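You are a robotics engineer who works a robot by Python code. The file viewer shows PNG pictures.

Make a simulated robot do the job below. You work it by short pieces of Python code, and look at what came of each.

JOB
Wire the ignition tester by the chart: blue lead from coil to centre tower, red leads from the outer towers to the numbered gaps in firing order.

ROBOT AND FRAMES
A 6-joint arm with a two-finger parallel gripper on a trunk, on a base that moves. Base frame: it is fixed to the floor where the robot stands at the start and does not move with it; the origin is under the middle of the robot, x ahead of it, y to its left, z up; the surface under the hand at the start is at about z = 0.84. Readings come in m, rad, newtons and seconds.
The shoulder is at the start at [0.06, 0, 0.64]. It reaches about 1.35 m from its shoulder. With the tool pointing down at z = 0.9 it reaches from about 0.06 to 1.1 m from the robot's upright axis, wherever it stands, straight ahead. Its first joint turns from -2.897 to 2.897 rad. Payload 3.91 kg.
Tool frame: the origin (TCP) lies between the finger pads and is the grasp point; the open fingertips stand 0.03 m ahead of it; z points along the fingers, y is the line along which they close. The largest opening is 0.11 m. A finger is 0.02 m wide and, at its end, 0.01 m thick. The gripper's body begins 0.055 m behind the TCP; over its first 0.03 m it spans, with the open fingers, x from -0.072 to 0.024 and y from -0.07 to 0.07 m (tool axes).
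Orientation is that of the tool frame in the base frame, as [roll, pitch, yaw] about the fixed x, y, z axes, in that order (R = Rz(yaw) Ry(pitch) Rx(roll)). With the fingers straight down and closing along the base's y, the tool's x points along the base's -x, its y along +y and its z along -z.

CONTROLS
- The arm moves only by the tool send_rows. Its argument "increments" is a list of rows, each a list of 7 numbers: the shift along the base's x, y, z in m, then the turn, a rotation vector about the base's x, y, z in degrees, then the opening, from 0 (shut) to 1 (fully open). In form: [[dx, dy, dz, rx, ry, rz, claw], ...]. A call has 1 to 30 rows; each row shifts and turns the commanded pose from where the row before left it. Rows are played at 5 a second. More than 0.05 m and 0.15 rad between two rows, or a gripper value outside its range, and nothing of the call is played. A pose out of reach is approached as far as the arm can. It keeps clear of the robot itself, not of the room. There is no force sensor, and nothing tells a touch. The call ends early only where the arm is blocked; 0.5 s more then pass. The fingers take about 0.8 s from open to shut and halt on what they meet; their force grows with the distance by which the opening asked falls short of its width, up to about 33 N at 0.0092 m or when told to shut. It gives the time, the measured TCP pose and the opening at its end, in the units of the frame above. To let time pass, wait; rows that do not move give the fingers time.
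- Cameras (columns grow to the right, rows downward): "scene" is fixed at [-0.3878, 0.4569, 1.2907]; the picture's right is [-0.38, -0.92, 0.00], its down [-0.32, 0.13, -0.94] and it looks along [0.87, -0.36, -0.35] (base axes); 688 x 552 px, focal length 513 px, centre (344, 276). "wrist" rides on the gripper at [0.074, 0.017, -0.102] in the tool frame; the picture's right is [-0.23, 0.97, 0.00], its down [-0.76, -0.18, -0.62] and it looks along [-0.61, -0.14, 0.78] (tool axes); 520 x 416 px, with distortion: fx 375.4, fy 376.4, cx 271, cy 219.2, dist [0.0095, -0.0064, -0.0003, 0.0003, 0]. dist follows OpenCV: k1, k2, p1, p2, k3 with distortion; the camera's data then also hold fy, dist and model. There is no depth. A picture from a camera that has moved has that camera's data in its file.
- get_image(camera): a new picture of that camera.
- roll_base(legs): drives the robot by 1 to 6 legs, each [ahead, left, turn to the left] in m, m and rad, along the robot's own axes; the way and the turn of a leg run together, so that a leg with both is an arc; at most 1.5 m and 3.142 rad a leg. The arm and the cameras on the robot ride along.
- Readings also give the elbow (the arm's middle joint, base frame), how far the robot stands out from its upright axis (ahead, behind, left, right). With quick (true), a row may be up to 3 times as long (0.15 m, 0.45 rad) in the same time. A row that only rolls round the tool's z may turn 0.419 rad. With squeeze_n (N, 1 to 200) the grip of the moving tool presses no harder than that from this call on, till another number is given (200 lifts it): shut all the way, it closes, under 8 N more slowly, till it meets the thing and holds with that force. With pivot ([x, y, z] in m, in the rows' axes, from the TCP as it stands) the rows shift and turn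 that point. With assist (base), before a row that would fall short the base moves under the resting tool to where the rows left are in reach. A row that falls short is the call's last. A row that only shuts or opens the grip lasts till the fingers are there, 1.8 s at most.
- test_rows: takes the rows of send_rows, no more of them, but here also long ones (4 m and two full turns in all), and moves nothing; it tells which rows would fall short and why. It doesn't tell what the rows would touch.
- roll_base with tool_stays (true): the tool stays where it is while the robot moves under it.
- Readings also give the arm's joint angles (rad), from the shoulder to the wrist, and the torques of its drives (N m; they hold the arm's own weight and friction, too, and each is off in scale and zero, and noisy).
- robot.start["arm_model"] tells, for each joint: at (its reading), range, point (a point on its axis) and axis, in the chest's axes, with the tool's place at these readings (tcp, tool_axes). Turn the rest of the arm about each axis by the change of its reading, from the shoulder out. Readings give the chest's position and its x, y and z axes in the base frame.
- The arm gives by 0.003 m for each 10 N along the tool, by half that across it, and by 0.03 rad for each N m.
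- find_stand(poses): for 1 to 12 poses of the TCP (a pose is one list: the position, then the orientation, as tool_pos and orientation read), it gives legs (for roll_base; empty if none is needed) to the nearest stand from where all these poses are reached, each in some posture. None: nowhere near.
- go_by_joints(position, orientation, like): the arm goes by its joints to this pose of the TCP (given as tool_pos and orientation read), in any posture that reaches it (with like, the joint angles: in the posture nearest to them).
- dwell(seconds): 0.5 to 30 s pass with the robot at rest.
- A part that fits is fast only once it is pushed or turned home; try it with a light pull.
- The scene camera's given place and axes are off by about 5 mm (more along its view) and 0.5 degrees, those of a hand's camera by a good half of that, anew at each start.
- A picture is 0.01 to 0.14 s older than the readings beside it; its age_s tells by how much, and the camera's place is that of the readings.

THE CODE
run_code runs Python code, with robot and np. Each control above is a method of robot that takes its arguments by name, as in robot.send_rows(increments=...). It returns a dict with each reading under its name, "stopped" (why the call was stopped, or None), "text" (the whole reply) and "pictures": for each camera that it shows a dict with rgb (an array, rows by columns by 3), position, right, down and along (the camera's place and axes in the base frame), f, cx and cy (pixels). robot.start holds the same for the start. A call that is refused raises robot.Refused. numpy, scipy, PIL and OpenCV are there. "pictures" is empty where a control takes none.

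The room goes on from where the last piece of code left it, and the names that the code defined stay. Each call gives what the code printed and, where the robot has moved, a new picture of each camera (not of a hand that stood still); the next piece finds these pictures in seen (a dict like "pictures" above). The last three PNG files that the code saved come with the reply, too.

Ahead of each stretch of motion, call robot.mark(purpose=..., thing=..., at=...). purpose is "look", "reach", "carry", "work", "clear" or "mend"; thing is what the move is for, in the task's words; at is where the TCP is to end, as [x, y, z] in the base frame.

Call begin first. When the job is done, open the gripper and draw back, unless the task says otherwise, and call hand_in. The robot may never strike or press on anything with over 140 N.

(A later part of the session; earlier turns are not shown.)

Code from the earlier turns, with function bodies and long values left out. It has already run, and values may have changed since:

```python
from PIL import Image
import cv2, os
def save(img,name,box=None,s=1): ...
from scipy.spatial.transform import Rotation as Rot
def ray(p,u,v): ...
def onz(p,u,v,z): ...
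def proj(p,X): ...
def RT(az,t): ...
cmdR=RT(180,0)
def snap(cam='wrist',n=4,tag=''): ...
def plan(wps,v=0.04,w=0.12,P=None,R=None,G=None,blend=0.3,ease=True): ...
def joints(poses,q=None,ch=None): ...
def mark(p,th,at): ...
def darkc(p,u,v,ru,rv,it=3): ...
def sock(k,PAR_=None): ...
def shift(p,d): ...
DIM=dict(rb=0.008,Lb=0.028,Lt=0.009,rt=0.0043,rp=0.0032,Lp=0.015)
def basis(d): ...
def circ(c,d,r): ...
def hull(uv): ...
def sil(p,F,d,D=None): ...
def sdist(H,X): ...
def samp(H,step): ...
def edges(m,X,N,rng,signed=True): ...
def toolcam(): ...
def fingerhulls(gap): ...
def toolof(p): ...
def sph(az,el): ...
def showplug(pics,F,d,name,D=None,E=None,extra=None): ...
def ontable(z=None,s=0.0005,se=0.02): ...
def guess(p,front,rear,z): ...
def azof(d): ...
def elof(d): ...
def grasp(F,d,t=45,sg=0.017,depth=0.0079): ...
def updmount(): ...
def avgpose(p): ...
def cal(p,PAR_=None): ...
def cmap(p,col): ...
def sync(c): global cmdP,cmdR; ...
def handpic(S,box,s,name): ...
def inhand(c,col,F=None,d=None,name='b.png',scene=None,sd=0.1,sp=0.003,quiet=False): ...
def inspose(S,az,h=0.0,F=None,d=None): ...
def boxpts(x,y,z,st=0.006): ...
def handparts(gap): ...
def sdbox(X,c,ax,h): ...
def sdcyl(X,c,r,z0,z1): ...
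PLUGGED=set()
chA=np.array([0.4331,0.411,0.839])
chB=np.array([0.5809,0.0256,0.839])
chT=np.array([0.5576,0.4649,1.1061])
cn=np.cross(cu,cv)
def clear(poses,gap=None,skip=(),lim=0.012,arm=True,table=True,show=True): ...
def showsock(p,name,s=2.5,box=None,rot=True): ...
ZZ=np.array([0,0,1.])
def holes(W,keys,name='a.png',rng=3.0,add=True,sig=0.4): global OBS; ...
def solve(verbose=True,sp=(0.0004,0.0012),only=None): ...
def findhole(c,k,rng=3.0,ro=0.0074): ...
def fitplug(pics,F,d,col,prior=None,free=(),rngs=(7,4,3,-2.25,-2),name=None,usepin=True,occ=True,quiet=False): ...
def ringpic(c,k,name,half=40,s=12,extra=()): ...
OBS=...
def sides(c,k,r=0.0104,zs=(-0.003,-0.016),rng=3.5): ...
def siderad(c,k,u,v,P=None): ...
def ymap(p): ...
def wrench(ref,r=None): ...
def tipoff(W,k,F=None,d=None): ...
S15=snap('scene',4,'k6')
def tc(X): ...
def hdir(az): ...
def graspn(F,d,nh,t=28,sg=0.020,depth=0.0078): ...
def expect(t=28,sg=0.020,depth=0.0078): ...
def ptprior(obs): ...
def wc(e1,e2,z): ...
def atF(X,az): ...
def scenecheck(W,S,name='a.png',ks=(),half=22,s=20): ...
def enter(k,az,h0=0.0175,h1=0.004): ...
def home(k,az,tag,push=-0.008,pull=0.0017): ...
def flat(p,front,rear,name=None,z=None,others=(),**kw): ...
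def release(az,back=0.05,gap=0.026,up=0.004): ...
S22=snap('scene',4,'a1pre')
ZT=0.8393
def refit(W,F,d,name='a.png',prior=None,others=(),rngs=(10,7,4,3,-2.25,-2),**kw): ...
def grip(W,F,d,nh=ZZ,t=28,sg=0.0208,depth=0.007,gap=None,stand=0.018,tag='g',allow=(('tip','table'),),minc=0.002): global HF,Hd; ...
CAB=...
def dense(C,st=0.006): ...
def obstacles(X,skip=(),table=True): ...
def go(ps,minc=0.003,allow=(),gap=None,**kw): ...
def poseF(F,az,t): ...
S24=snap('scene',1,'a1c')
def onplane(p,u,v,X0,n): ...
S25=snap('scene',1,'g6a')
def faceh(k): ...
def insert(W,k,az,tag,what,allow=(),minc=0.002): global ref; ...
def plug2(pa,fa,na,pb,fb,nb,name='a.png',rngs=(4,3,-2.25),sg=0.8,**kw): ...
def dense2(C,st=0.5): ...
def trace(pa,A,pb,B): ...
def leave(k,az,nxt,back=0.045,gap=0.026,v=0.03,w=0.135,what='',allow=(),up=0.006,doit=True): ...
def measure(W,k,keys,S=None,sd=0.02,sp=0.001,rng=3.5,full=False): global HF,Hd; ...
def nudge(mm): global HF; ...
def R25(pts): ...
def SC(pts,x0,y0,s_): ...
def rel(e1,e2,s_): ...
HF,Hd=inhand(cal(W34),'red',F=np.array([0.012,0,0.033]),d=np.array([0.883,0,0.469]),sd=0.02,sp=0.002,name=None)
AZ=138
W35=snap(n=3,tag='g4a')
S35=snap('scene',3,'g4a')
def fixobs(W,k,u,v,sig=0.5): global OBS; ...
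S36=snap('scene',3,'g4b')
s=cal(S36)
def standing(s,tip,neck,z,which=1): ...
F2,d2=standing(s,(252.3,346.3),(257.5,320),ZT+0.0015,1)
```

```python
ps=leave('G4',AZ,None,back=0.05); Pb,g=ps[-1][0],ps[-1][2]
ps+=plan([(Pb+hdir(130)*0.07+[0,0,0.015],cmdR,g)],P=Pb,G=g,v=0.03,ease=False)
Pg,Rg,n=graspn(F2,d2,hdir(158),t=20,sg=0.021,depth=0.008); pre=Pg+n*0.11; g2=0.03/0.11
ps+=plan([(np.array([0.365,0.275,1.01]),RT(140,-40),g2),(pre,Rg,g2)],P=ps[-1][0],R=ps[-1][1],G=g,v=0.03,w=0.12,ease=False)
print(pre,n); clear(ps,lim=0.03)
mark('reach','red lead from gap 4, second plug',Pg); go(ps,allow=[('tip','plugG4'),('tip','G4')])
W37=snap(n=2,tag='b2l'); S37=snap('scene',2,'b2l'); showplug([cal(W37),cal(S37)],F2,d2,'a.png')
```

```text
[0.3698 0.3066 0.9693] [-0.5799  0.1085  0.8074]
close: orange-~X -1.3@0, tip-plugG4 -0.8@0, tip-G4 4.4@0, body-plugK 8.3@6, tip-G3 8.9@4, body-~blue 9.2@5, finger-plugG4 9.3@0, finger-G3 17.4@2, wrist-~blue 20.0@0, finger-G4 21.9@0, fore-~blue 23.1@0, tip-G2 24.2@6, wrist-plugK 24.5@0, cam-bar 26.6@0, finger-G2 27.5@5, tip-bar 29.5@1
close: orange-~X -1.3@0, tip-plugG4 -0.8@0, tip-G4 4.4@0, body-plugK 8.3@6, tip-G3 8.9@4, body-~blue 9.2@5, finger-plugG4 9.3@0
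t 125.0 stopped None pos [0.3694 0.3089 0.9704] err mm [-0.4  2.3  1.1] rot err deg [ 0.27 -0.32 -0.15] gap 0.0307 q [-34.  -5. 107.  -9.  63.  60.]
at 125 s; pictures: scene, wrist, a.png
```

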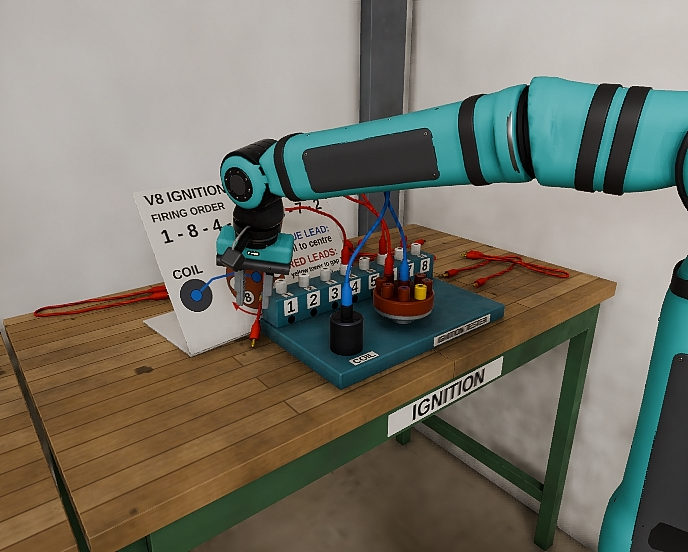

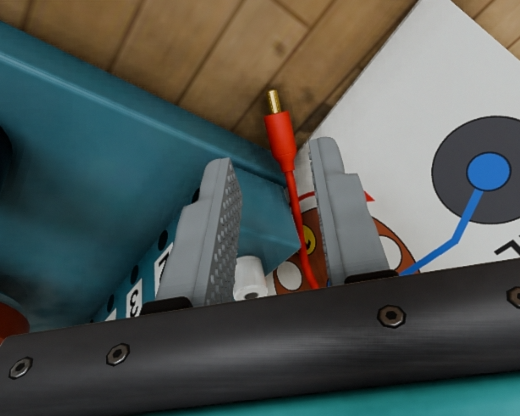

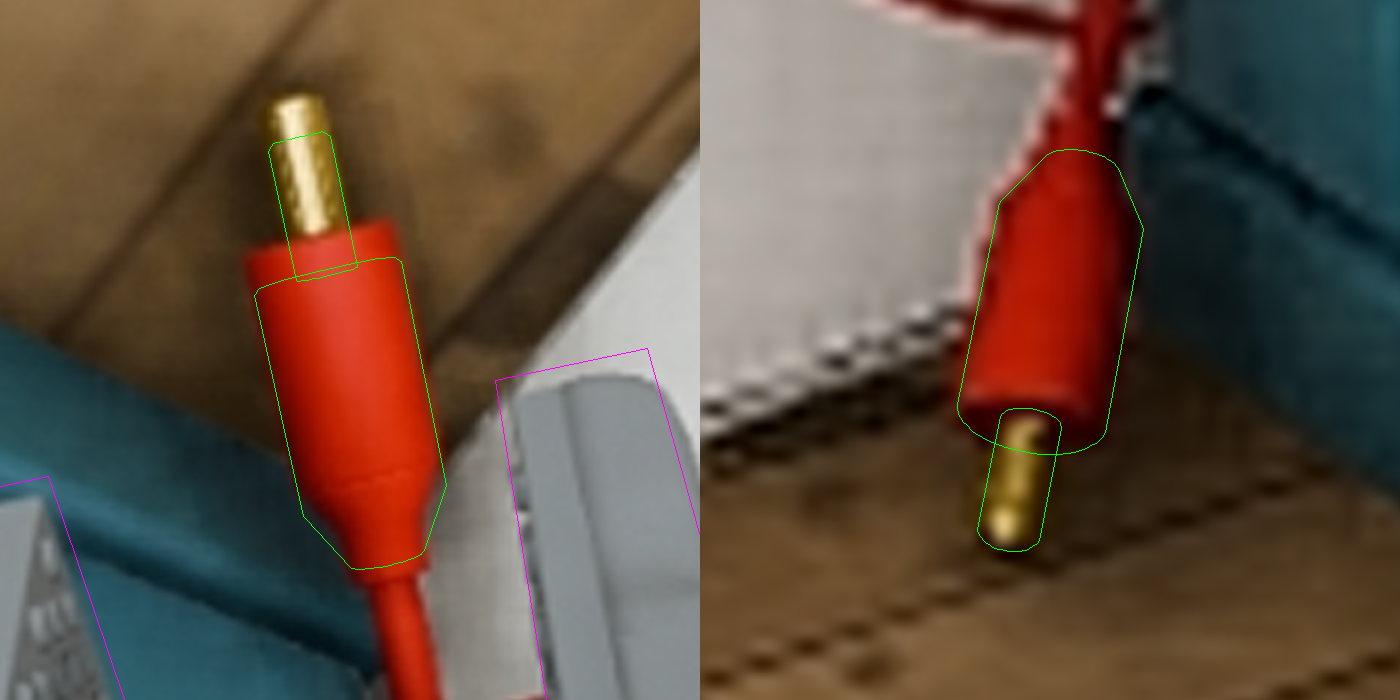

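```python
c=cal(W37); s=cal(S37)
F2,d2=refit(W37,F2+d2*0.004,d2,prior=ptprior([(s,-0.015,252.3,346.0,0.6),(s,0.039,257.5,320,1)]),others=[S37],name='a.png')
print(tc(F2),F2+d2*0.015)
# chart bottom edge and left edge from the wrist picture
pA=onz(c,420,1,ZT); pB=onz(c,318,128,ZT); print('chart bottom',pA,pB,tc(pA),tc(pB),'model',tc(chA),tc(chB))
print('left edge ray to model plane',tc(onplane(c,519,63,chA,cn)),tc(onplane(c,452,1,chA,cn)), 'model left edge at e1',tc(chA)[0],tc(chT))
print('base edge',tc(onz(c,20,33,0.871)),tc(onz(c,270,163,0.871)))
def overlay(S,X,box,sc_,col=(0,255,0)):
    im=np.array(Image.fromarray(S['rgb']).crop(box).resize(((box[2]-box[0])*sc_,(box[3]-box[1])*sc_),Image.LANCZOS))
    for P_ in X:
        H=hull(proj(cal(S),S['tool_pos']+P_@S['R'].T)); cv2.polylines(im,[np.round((H+0.5-box[:2])*sc_).astype(np.int32)],True,col,1)
    return im
def rbox(c_,h,ang):
    Rr=Rot.from_euler('y',ang,degrees=True).as_matrix(); return np.array(c_)+boxpts((-h[0],h[0]),(-h[1],h[1]),(-h[2],h[2]))@Rr.T
OR=[rbox((-0.108,0,-0.075),(0.022,0.037,0.032),20),rbox((-0.055,0,-0.08),(0.017,0.02,0.02),0)]
ims=[overlay(S24,OR,(250,45,400,195),5),overlay(S25,OR,(360,120,510,270),5),overlay(S22,OR,(120,260,270,410),5),overlay(S15,OR,(250,170,400,320),5)]
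Image.fromarray(np.vstack([np.hstack(ims[:2]),np.hstack(ims[2:])])).save('b.png')
```

```text
plug F [0.4258 0.3027 0.8515] d [-0.773   0.391  -0.4996] az 153.2 el -30.0 n 173 rms 0.30 {}
[-0.241  0.133 -0.099] [0.4142 0.3085 0.844 ]
chart bottom [0.43   0.407  0.8393] [0.4672 0.3162 0.8393] [-0.34   0.166 -0.112] [-0.243  0.177 -0.112] model [-0.343  0.17  -0.112] [ 0.068  0.205 -0.112]
left edge ray to model plane [-0.352  0.198 -0.055] [-0.351  0.175 -0.101] model left edge at e1 -0.343 [-0.361  0.305  0.155]
base edge [-0.225 -0.004 -0.08 ] [-0.218  0.142 -0.08 ]
at 125 s; pictures: a.png, b.png
```

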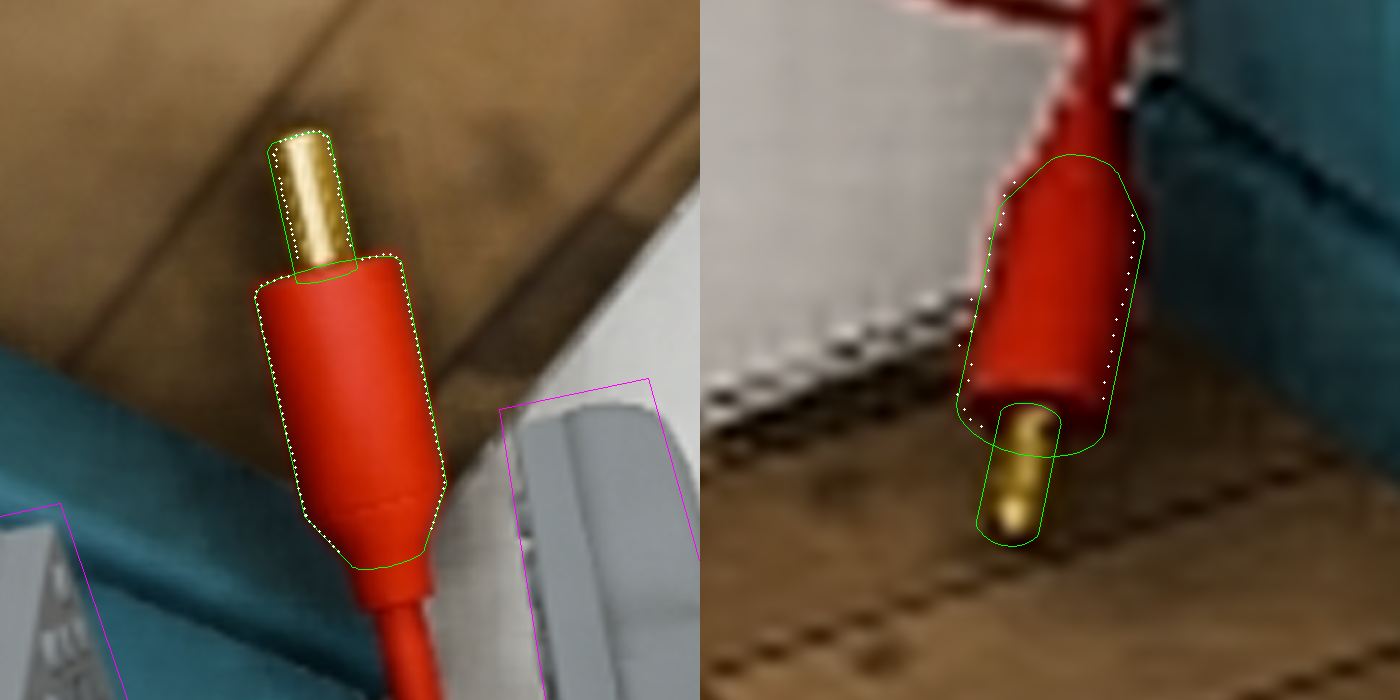

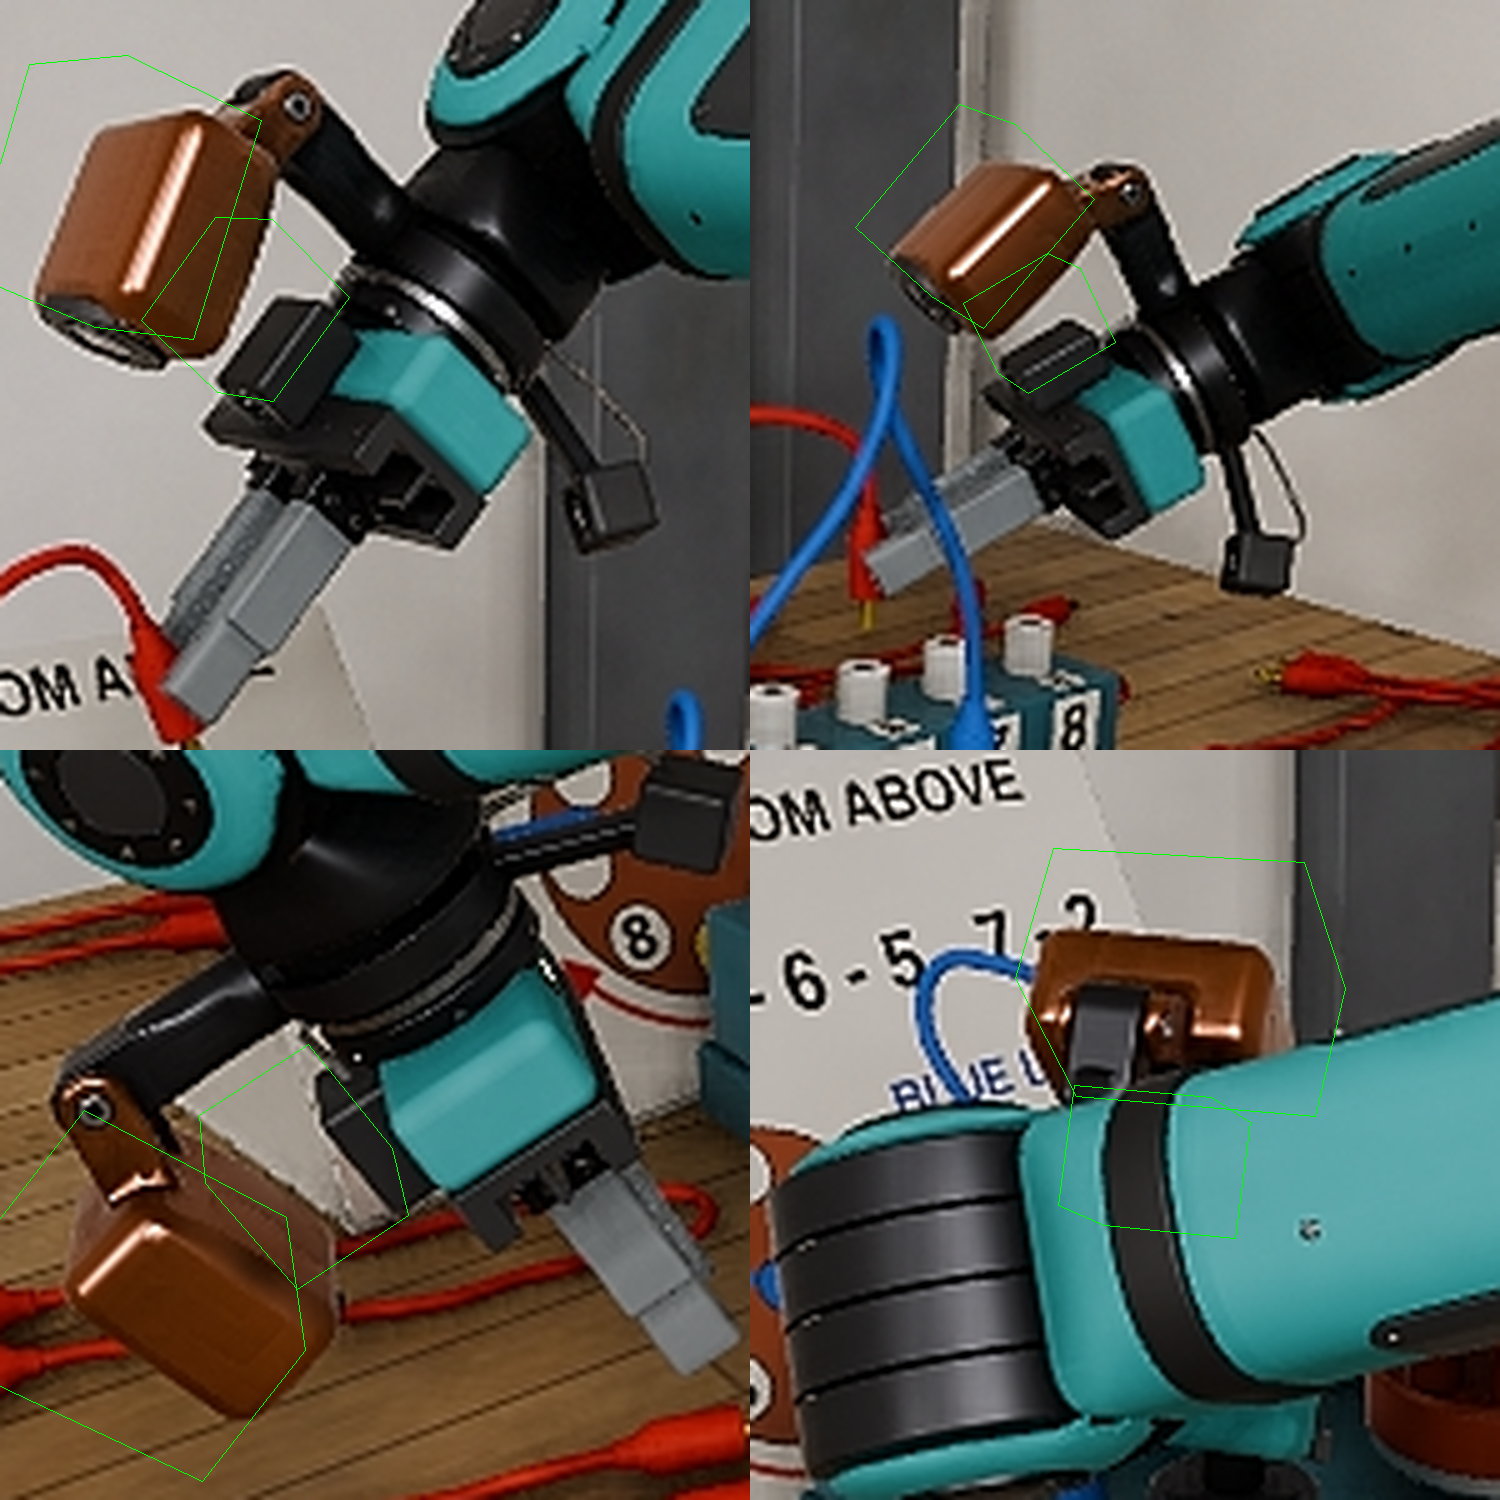

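```python
print('base top edge',tc(onz(c,20,46,0.871)),tc(onz(c,255,173,0.871)),'bottom',tc(onz(c,20,33,ZT)),tc(onz(c,260,151,ZT)),'model',tc([0.4096,0.0452,0.87]))
OR=[rbox((-0.089,0,-0.073),(0.018,0.037,0.028),22),rbox((-0.036,0,-0.076),(0.012,0.018,0.018),0),rbox((-0.01,0,-0.059),(0.034,0.058,0.004),0),rbox((-0.075,0,-0.125),(0.03,0.012,0.012),-10)]
ims=[overlay(S24,OR,(250,45,400,195),5),overlay(S25,OR,(360,120,510,270),5),overlay(S22,OR,(120,260,270,410),5),overlay(S15,OR,(250,170,400,320),5)]
Image.fromarray(np.vstack([np.hstack(ims[:2]),np.hstack(ims[2:])])).save('b.png')
```

```text
base top edge [-0.219 -0.003 -0.08 ] [-0.206  0.138 -0.08 ] bottom [-0.206 -0.005 -0.112] [-0.204  0.151 -0.112] model [ 0.002  0.046 -0.081]
at 125 s; pictures: b.png
```

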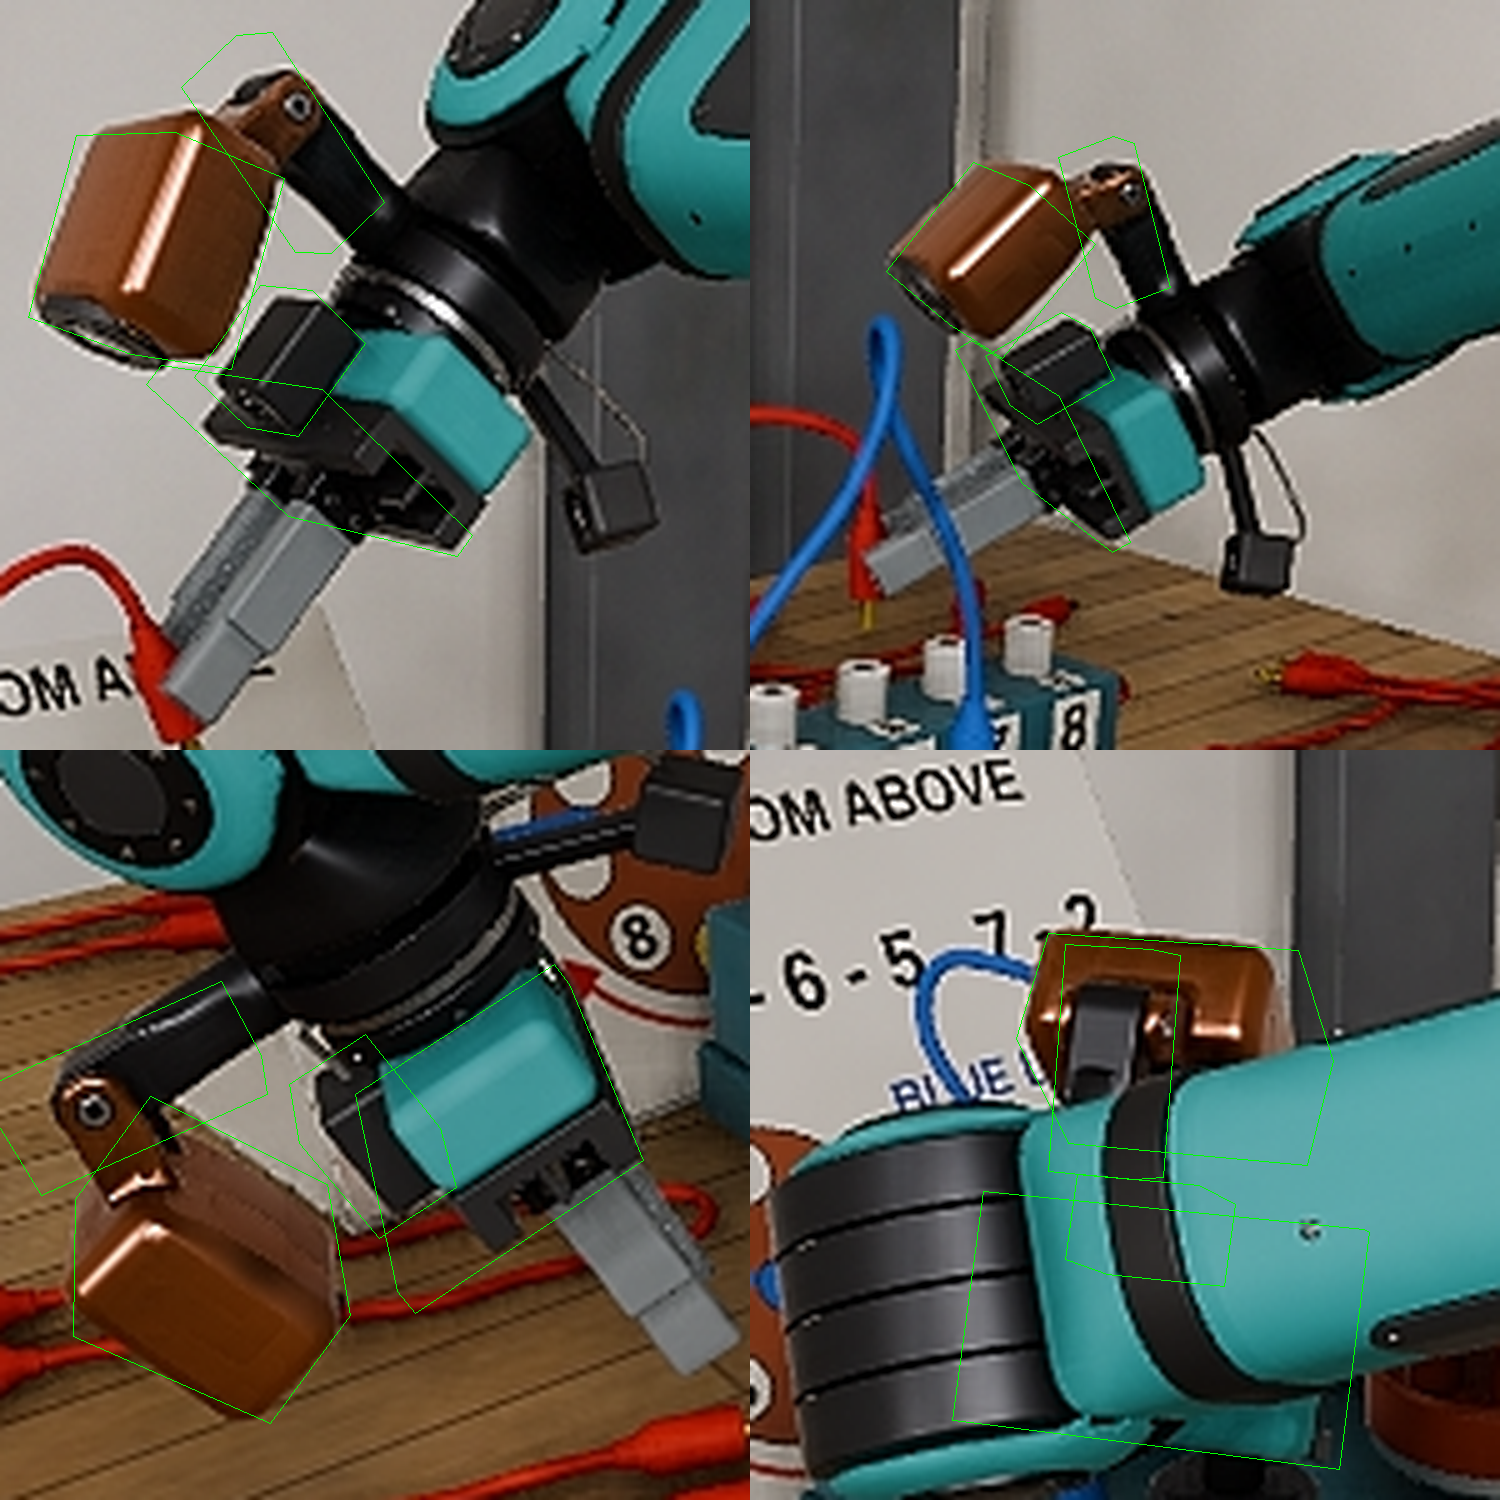

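```python
hp0=handparts
from functools import lru_cache
@lru_cache(None)
def _hp(g):
    H=dict(hp0(g)); H['orange']=np.vstack([rbox((-0.089,0,-0.073),(0.017,0.037,0.028),22),rbox((-0.07,0,-0.13),(0.026,0.012,0.012),0)])
    H['body']=np.vstack([boxpts((-0.026,0.024),(-0.06,0.06),(-0.105,-0.055)),rbox((-0.036,0,-0.08),(0.012,0.02,0.018),0)]); return H
def handparts(gap): return _hp(round(float(gap),3))
chA=np.array([0.429,0.4095,0.839]); chB=np.array([0.5809,0.0256,0.839])
cu=(chB-chA)/np.linalg.norm(chB-chA); cv=chT-chA; cv-=cu*(cv@cu); cl=np.linalg.norm(cv); cv/=cl; cn=np.cross(cu,cv)
def nroll(d,phi):
    n0=ZZ-d*d[2]; n0/=np.linalg.norm(n0); return Rot.from_rotvec(d*np.radians(phi)).apply(n0)
def search(F,d,phis,ts,gap=0.024,sg=0.021,depth=0.008,stand=0.04):
    for t in ts:
        for phi in phis:
            Pg,Rg,n=graspn(F,d,nroll(d,phi),t,sg,depth); ps=[(Pg,Rg,gap/0.11),(Pg+n*stand,Rg,gap/0.11)]
            b=clear(ps,lim=0.02,show=False); q=np.degrees(joints(ps)[0]).round(0)
            print('t',t,'phi',phi,'n az %.0f el %.0f'%(azof(n),elof(n)),q,', '.join('%s-%s %.0f'%(h,o,m*1000) for (h,o),(m,i) in sorted(b.items(),key=lambda x:x[1][0])[:5]))
search(F2,d2,(-20,-10,0,10,20),(28,20,12))
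```

```text
t 28 phi -20 n az -171 el 54 [-23.   2. 109.  13.  56.  34.] finger-bar -8, body-G1 -4, body-bar -4, finger-base -1, tip-base 1
t 28 phi -10 n az 173 el 59 [-25.   4. 106.   5.  62.  46.] orange-chart -1, finger-bar -1, body-G1 1, tip-base 4, finger-base 4
t 28 phi 0 n az 153 el 60 [-27.   7. 102.  -2.  70.  55.] orange-chart -2, body-G1 5, tip-base 6, finger-bar 6, finger-base 9
t 28 phi 10 n az 134 el 59 [-29.  10.  99.  -6.  78.  63.] orange-chart -2, tip-base 6, body-chart 8, body-G1 9, tip-table 12
t 28 phi 20 n az 117 el 54 [-30.  13.  96. -10.  86.  69.] orange-chart -2, body-chart -2, tip-base 8, tip-table 8, tip-chart 13
t 20 phi -20 n az -171 el 54 [-25.   0. 112.   6.  48.  40.] body-G1 -6, finger-bar -4, finger-base -1, body-bar 0, tip-base 3
t 20 phi -10 n az 173 el 59 [-28.   2. 108.  -3.  56.  52.] finger-bar 2, finger-base 4, orange-G1 4, body-G1 5, tip-base 6
t 20 phi 0 n az 153 el 60 [-30.   5. 105.  -9.  65.  60.] orange-chart 3, orange-G1 3, tip-base 6, finger-base 9, finger-bar 10
t 20 phi 10 n az 134 el 59 [-32.   8. 101. -14.  74.  67.] orange-chart -2, tip-base 6, tip-table 9, orange-G1 10, tip-chart 14
t 20 phi 20 n az 117 el 54 [-33.  11.  98. -17.  83.  72.] orange-chart -2, body-chart -0, tip-table 6, tip-base 7, tip-chart 13
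t 12 phi -20 n az -171 el 54 [-28.  -2. 114.  -3.  41.  49.] orange-G1 -6, finger-base 0, finger-bar 3, tip-table 3, body-bar 3
t 12 phi -10 n az 173 el 59 [-30.   1. 111. -12.  51.  60.] orange-G1 -4, finger-base 4, tip-base 6, tip-table 6, finger-bar 8
t 12 phi 0 n az 153 el 60 [-32.   4. 107. -18.  61.  67.] orange-G1 2, tip-base 6, tip-table 10, finger-base 10, finger-bar 13
t 12 phi 10 n az 134 el 59 [-34.   7. 104. -21.  71.  72.] orange-chart 4, tip-table 6, tip-base 6, orange-G1 11, tip-chart 14
t 12 phi 20 n az 117 el 54 [-35.  11. 100. -24.  81.  76.] orange-chart -2, tip-table 3, body-chart 5, tip-base 7, tip-chart 13
at 125 s; pictures: none, as the robot has not moved
```

```python
import inspect, time
save(W37['rgb'],'a.png',None,2); save(S37['rgb'],'b.png',None,2)
print(CAB.keys(), PLUGGED)
```

```text
dict_keys(['blue', 'X']) {'K', 'G4', 'C', 'G6', 'T4'}
at 125 s; pictures: a.png, b.png
```

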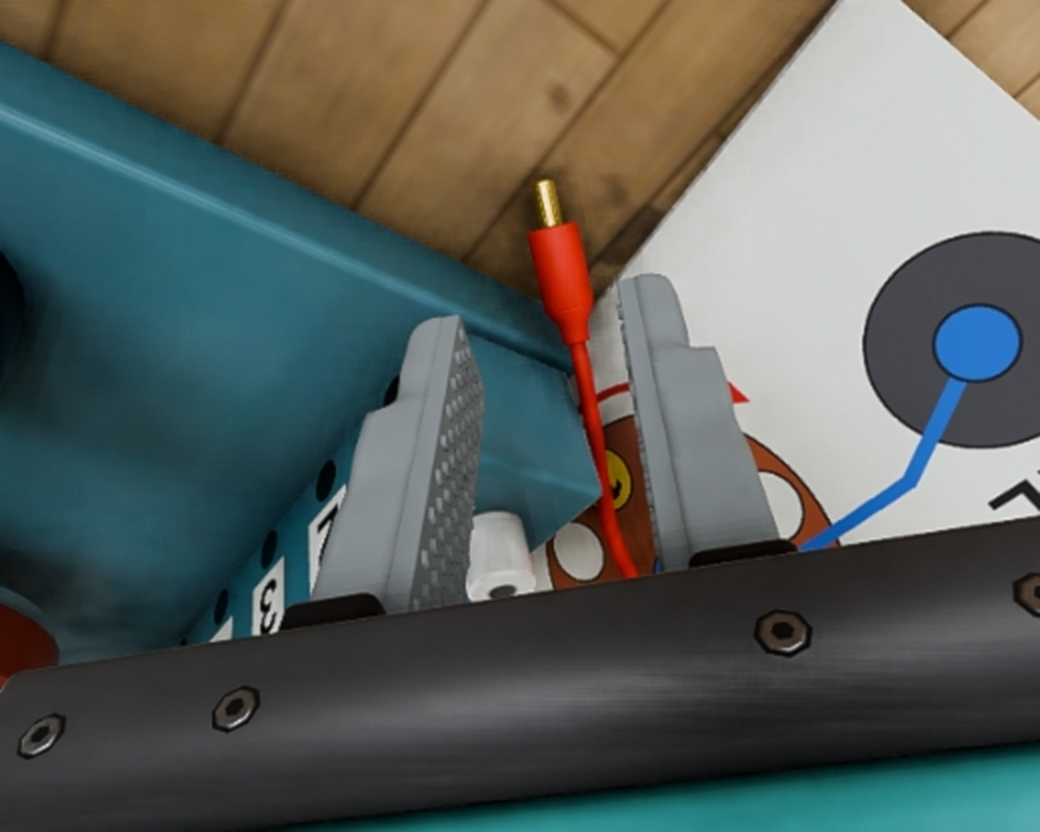

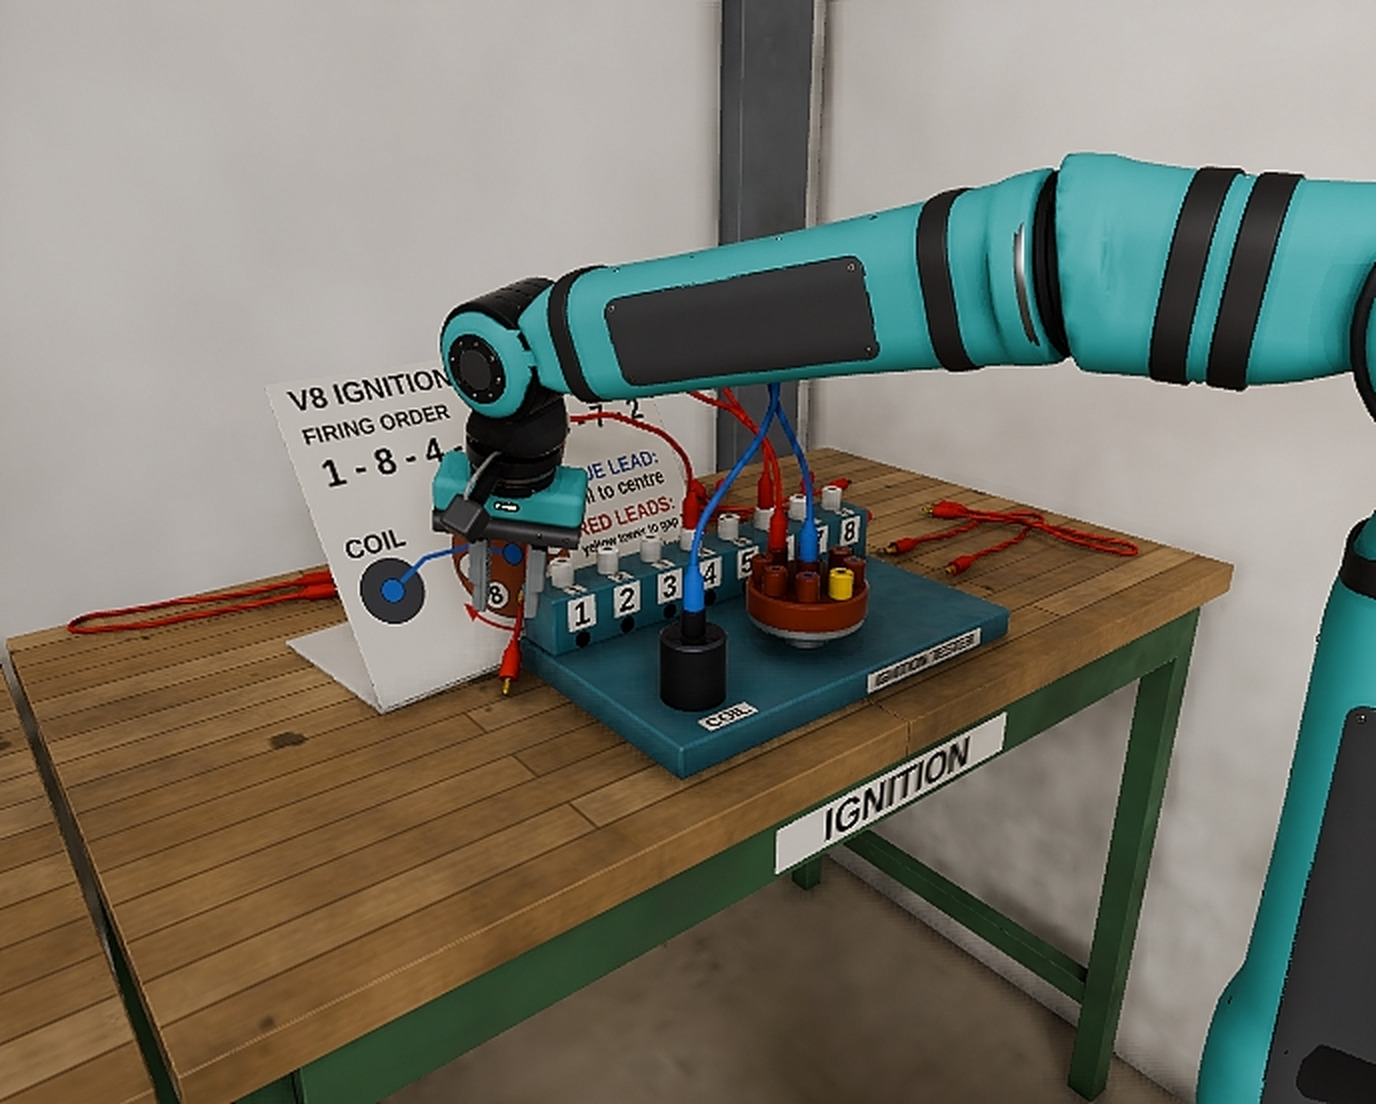

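```python
search(F2,d2,[-6,-3,0,3,6],[15,18,21],gap=0.024,sg=0.0212,depth=0.007)
HFs,Hds=HF.copy(),Hd.copy()
for t in (15,18,21):
    HF,Hd=expect(t,0.0212,0.007)
    for az in (160,168,176,184):
        ps=[(*inspose(sock('T2'),az,h),g) for h,g in((0.03,0),(-0.003,0),(0,0.026/0.11))]
        b=clear(ps,lim=0.02,show=False); print(t,az,np.degrees(joints(ps)[1]).round(0),', '.join('%s-%s %.0f'%(h,o,m*1000) for (h,o),(m,i) in sorted(b.items(),key=lambda x:x[1][0])[:7]))
HF,Hd=HFs,Hds
```

```text
t 15 phi -6 n az 165 el 59 [-30.   2. 108. -11.  57.  60.] orange-G1 -2, tip-base 6, finger-base 7, tip-table 9, finger-bar 10
t 15 phi -3 n az 159 el 60 [-31.   3. 107. -13.  59.  62.] orange-G1 -0, tip-base 6, finger-base 9, tip-table 10, finger-bar 11
t 15 phi 0 n az 153 el 60 [-31.   4. 106. -14.  62.  64.] orange-G1 2, tip-base 6, orange-chart 10, finger-base 10, tip-table 11
t 15 phi 3 n az 147 el 60 [-32.   5. 105. -16.  65.  66.] orange-G1 4, tip-base 6, orange-chart 8, tip-table 10, finger-base 12
t 15 phi 6 n az 141 el 59 [-32.   6. 104. -17.  68.  68.] orange-chart 5, tip-base 6, orange-G1 7, tip-table 9, finger-base 14
t 18 phi -6 n az 165 el 59 [-29.   3. 107.  -8.  58.  57.] orange-G1 -1, tip-base 6, finger-base 7, finger-bar 7, tip-table 10
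t 18 phi -3 n az 159 el 60 [-30.   4. 106. -10.  61.  60.] orange-G1 -0, tip-base 6, orange-chart 9, finger-base 9, finger-bar 10
t 18 phi 0 n az 153 el 60 [-30.   5. 105. -11.  64.  62.] orange-G1 1, orange-chart 6, tip-base 6, finger-base 10, finger-bar 11
t 18 phi 3 n az 147 el 60 [-31.   6. 104. -13.  67.  64.] orange-G1 3, orange-chart 4, tip-base 6, tip-table 11, finger-base 12
t 18 phi 6 n az 141 el 59 [-32.   7. 103. -14.  70.  66.] orange-chart 1, orange-G1 6, tip-base 6, tip-table 10, finger-bar 14
t 21 phi -6 n az 165 el 59 [-28.   3. 106.  -5.  60.  55.] orange-G1 4, finger-bar 5, tip-base 6, orange-chart 6, finger-base 7
t 21 phi -3 n az 159 el 60 [-29.   4. 105.  -6.  63.  57.] orange-G1 4, orange-chart 4, tip-base 6, finger-bar 8, finger-base 9
t 21 phi 0 n az 153 el 60 [-30.   5. 104.  -8.  66.  60.] orange-chart 2, orange-G1 4, tip-base 6, finger-base 10, finger-bar 10
t 21 phi 3 n az 147 el 60 [-30.   6. 103. -10.  68.  62.] orange-chart -1, orange-G1 5, tip-base 6, finger-bar 12, finger-base 12
t 21 phi 6 n az 141 el 59 [-31.   7. 102. -11.  71.  64.] orange-chart -1, tip-base 6, orange-G1 7, tip-table 11, finger-bar 13
15 160 [-27. -24. 138. -93.  45. 109.] tip-T2 -1, tip-T1 3, body-~blue 4, orange-~blue 5, finger-T1 6, body-plugK 7, body-K 10
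15 168 [-23. -26. 139. -98.  34. 109.] tip-T2 -1, tip-T1 3, finger-T1 6, orange-~blue 8, tip-plugC 9, tip-C 12, finger-T2 15
15 176 [ -17.  -28.  140. -106.   22.  113.] tip-T2 -1, tip-T1 3, finger-T1 6, tip-plugC 8, tip-C 10, orange-~blue 13, finger-T2 15
15 184 [ -11.  -29.  141. -133.   10.  136.] tip-T2 -1, tip-T1 4, finger-T1 6, tip-plugC 8, tip-C 9, finger-T0 15, finger-T2 15
18 160 [-27. -24. 136. -87.  44. 104.] tip-T2 -1, orange-~blue 1, tip-T1 4, body-~blue 4, finger-T1 7, body-plugK 7, tip-plugC 11
18 168 [-22. -26. 138. -90.  32. 103.] tip-T2 -1, tip-T1 4, orange-~blue 5, finger-T1 7, tip-plugC 9, tip-C 13, tip-~blue 15
18 176 [-17. -28. 139. -95.  20. 102.] tip-T2 -1, tip-T1 4, finger-T1 7, tip-plugC 8, orange-~blue 8, tip-C 11, tip-~blue 15
18 184 [ -11.  -29.  139. -110.    7.  112.] tip-T2 -1, tip-T1 5, finger-T1 7, tip-plugC 8, tip-C 9, orange-~blue 13, finger-T0 16
21 160 [-26. -24. 135. -82.  43.  99.] orange-~blue -0, tip-T2 -0, body-~blue 4, tip-T1 4, body-plugK 7, finger-T1 9, tip-plugC 11
21 168 [-22. -26. 137. -83.  32.  95.] tip-T2 -0, orange-~blue 1, tip-T1 4, finger-T1 9, tip-plugC 9, body-~blue 13, tip-C 14
21 176 [-17. -28. 138. -83.  20.  90.] tip-T2 -0, orange-~blue 4, tip-T1 5, tip-plugC 8, finger-T1 9, tip-C 11, tip-~blue 15
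21 184 [-11. -29. 138. -76.   7.  78.] tip-T2 -0, tip-T1 6, tip-plugC 8, orange-~blue 9, finger-T1 9, tip-C 10, tip-~blue 16
at 125 s; pictures: none, as the robot has not moved
```

```python
T_,PHI,SG,DP=18,2,0.0215,0.0075
Pg,Rg,n=graspn(F2,d2,nroll(d2,PHI),T_,SG,DP)
mark('reach','free plug of the red lead in gap 4',Pg)
ps=plan([(Pg+n*0.04,Rg,0.026/0.11)],v=0.025,w=0.08)
go(ps)
W38=snap(tag='b2p'); S38=snap('scene',4,'b2ps')
F3,d3=refit(W38,F2,d2,prior=lambda F,d:[((F+d*DIM['Lp'])[2]-(F2+d2*DIM['Lp'])[2])/0.002],others=(W37,),rngs=(6,4,3,-2.25,-2))
print(F3-F2,d3,d2)
```

```text
close: 
t 126.3 stopped None pos [0.4148 0.313  0.9195] err mm [0.  2.2 2.4] rot err deg [ 0.14 -0.26  0.1 ] gap 0.0266 q [-33.   3. 103. -12.  69.  64.]
plug F [0.4242 0.3031 0.8534] d [-0.7254  0.3912 -0.5664] az 151.7 el -34.5 n 335 rms 0.31 {}
[-0.0016  0.0005  0.002 ] [-0.7254  0.3912 -0.5664] [-0.773   0.391  -0.4996]
at 126 s; pictures: scene, wrist, a.png
```

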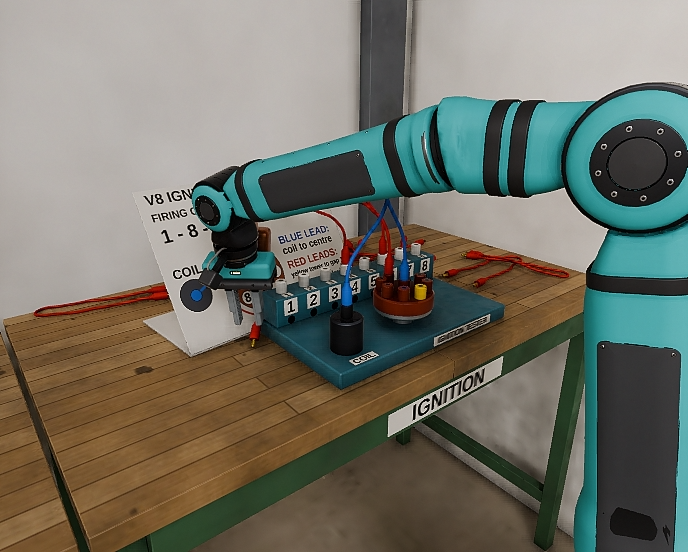

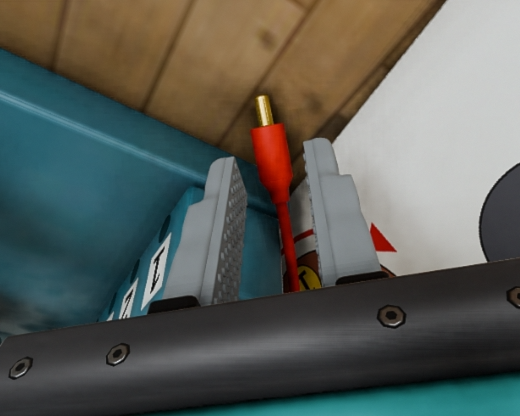

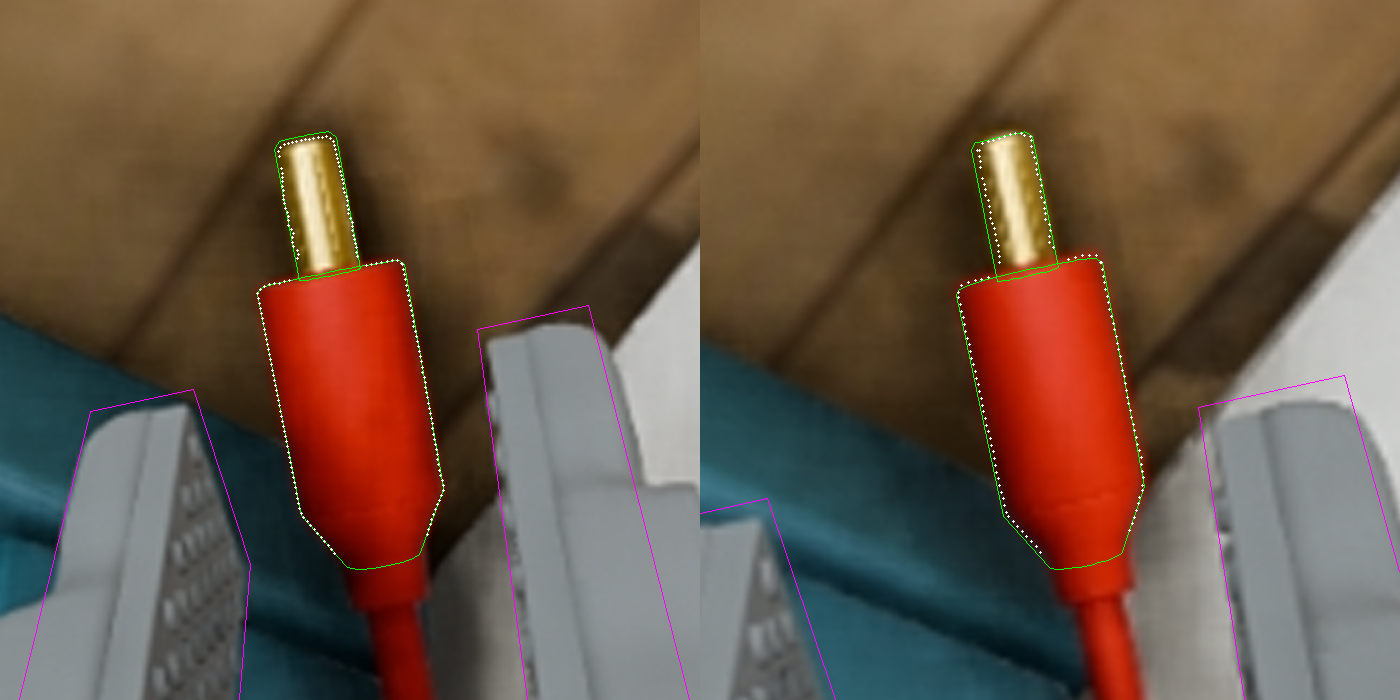

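```python
F4,d4=refit(W38,F3,d3,prior=lambda F,d:[((F+d*DIM['Lp'])[2]-(ZT+0.0035*np.sqrt(1-d[2]**2)))/0.002],others=(S38,),rngs=(4,3,-2.25,-2))
print(F4-F3,d4, 'tip z',(F4+d4*DIM['Lp'])[2],(F3+d3*DIM['Lp'])[2])
search(F3,d3,[0,3],[18,21,24],gap=0.026,sg=0.0215,depth=0.0078)
search(F4,d4,[0,3],[18,21,24],gap=0.026,sg=0.0215,depth=0.0078)
```

```text
plug F [0.4251 0.3025 0.8526] d [-0.7416  0.4071 -0.5332] az 151.2 el -32.2 n 221 rms 0.25 {}
[ 0.0009 -0.0007 -0.0008] [-0.7416  0.4071 -0.5332] tip z 0.8446657241742611 0.8449993306292011
t 18 phi 0 n az 152 el 56 [-32.   4. 107. -16.  62.  67.] orange-G1 5, tip-base 6, finger-bar 13, finger-base 13, tip-bar 14
t 18 phi 3 n az 146 el 55 [-33.   5. 105. -17.  65.  69.] tip-base 6, orange-G1 6, tip-table 13, orange-chart 13, tip-bar 14
t 21 phi 0 n az 152 el 56 [-31.   4. 106. -13.  64.  65.] orange-G1 3, tip-base 6, orange-chart 12, finger-bar 12, finger-base 13
t 21 phi 3 n az 146 el 55 [-32.   5. 105. -14.  67.  67.] orange-G1 5, tip-base 6, orange-chart 9, finger-bar 13, tip-bar 14
t 24 phi 0 n az 152 el 56 [-30.   5. 105. -10.  65.  62.] orange-G1 2, tip-base 6, orange-chart 7, finger-bar 11, tip-bar 13
t 24 phi 3 n az 146 el 55 [-31.   6. 104. -11.  68.  65.] orange-G1 4, orange-chart 5, tip-base 6, finger-bar 12, tip-bar 13
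t 18 phi 0 n az 151 el 58 [-31.   4. 106. -14.  63.  66.] orange-G1 2, tip-base 5, finger-bar 11, finger-base 11, orange-chart 12
t 18 phi 3 n az 146 el 58 [-32.   5. 105. -15.  66.  68.] orange-G1 4, tip-base 5, orange-chart 9, tip-table 12, finger-bar 12
t 21 phi 0 n az 151 el 58 [-30.   5. 105. -11.  65.  63.] orange-G1 1, tip-base 5, orange-chart 7, finger-bar 10, finger-base 11
t 21 phi 3 n az 146 el 58 [-31.   6. 104. -12.  68.  65.] orange-G1 3, orange-chart 5, tip-base 5, finger-bar 11, tip-bar 13
t 24 phi 0 n az 151 el 58 [-29.   5. 104.  -8.  67.  61.] orange-G1 3, orange-chart 3, tip-base 5, finger-bar 9, finger-base 11
t 24 phi 3 n az 146 el 58 [-30.   6. 103.  -9.  69.  63.] orange-chart 1, orange-G1 3, tip-base 5, finger-bar 10, tip-bar 12
at 126 s; pictures: a.png
```

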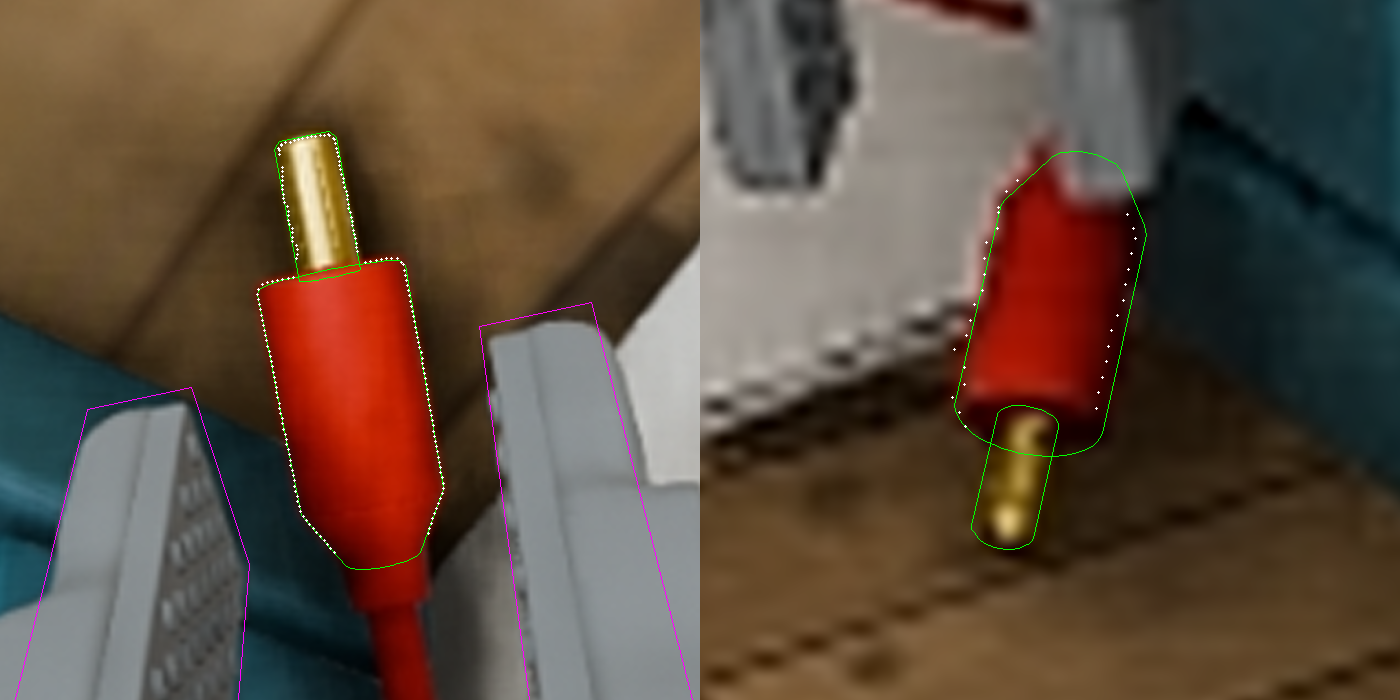

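```python
Fm=(F3+F4)/2; dm=(d3+d4)/2; dm/=np.linalg.norm(dm)
W39=grip(W38,Fm,dm,nh=nroll(dm,3),t=21,sg=0.0213,depth=0.0080,stand=0.02,tag='b2g')
S39=snap('scene',4,'b2gs'); save(S39['rgb'],'a.png',(130,130,470,400),4)
```

```text
sync [0.  2.4 2.7] [ 0.1  -0.28  0.09]
close: orange-G1 3.7@4, tip-base 5.7@3, orange-chart 7.1@3
t 128.0 stopped None pos [0.4311 0.3002 0.8829] err mm [ 0.5 -0.7 -1.8] rot err deg [-0.02  0.29 -0.15] gap 0.0152 q [-31.   5. 104. -13.  67.  66.]
force [ 0.7  0.7 -0.6]
expect [0.0128 0.     0.0297]
plug F [0.4258 0.301  0.8515] d [-0.73    0.4033 -0.5518] az 151.1 el -33.5 n 102 rms 0.20 {}
in hand F [ 0.0119 -0.0002  0.0301] d [0.9314 0.0057 0.364 ] angle 21.3 tip [ 0.0258 -0.0001  0.0355]
at 128 s; pictures: scene, wrist, b.png, a.png
```

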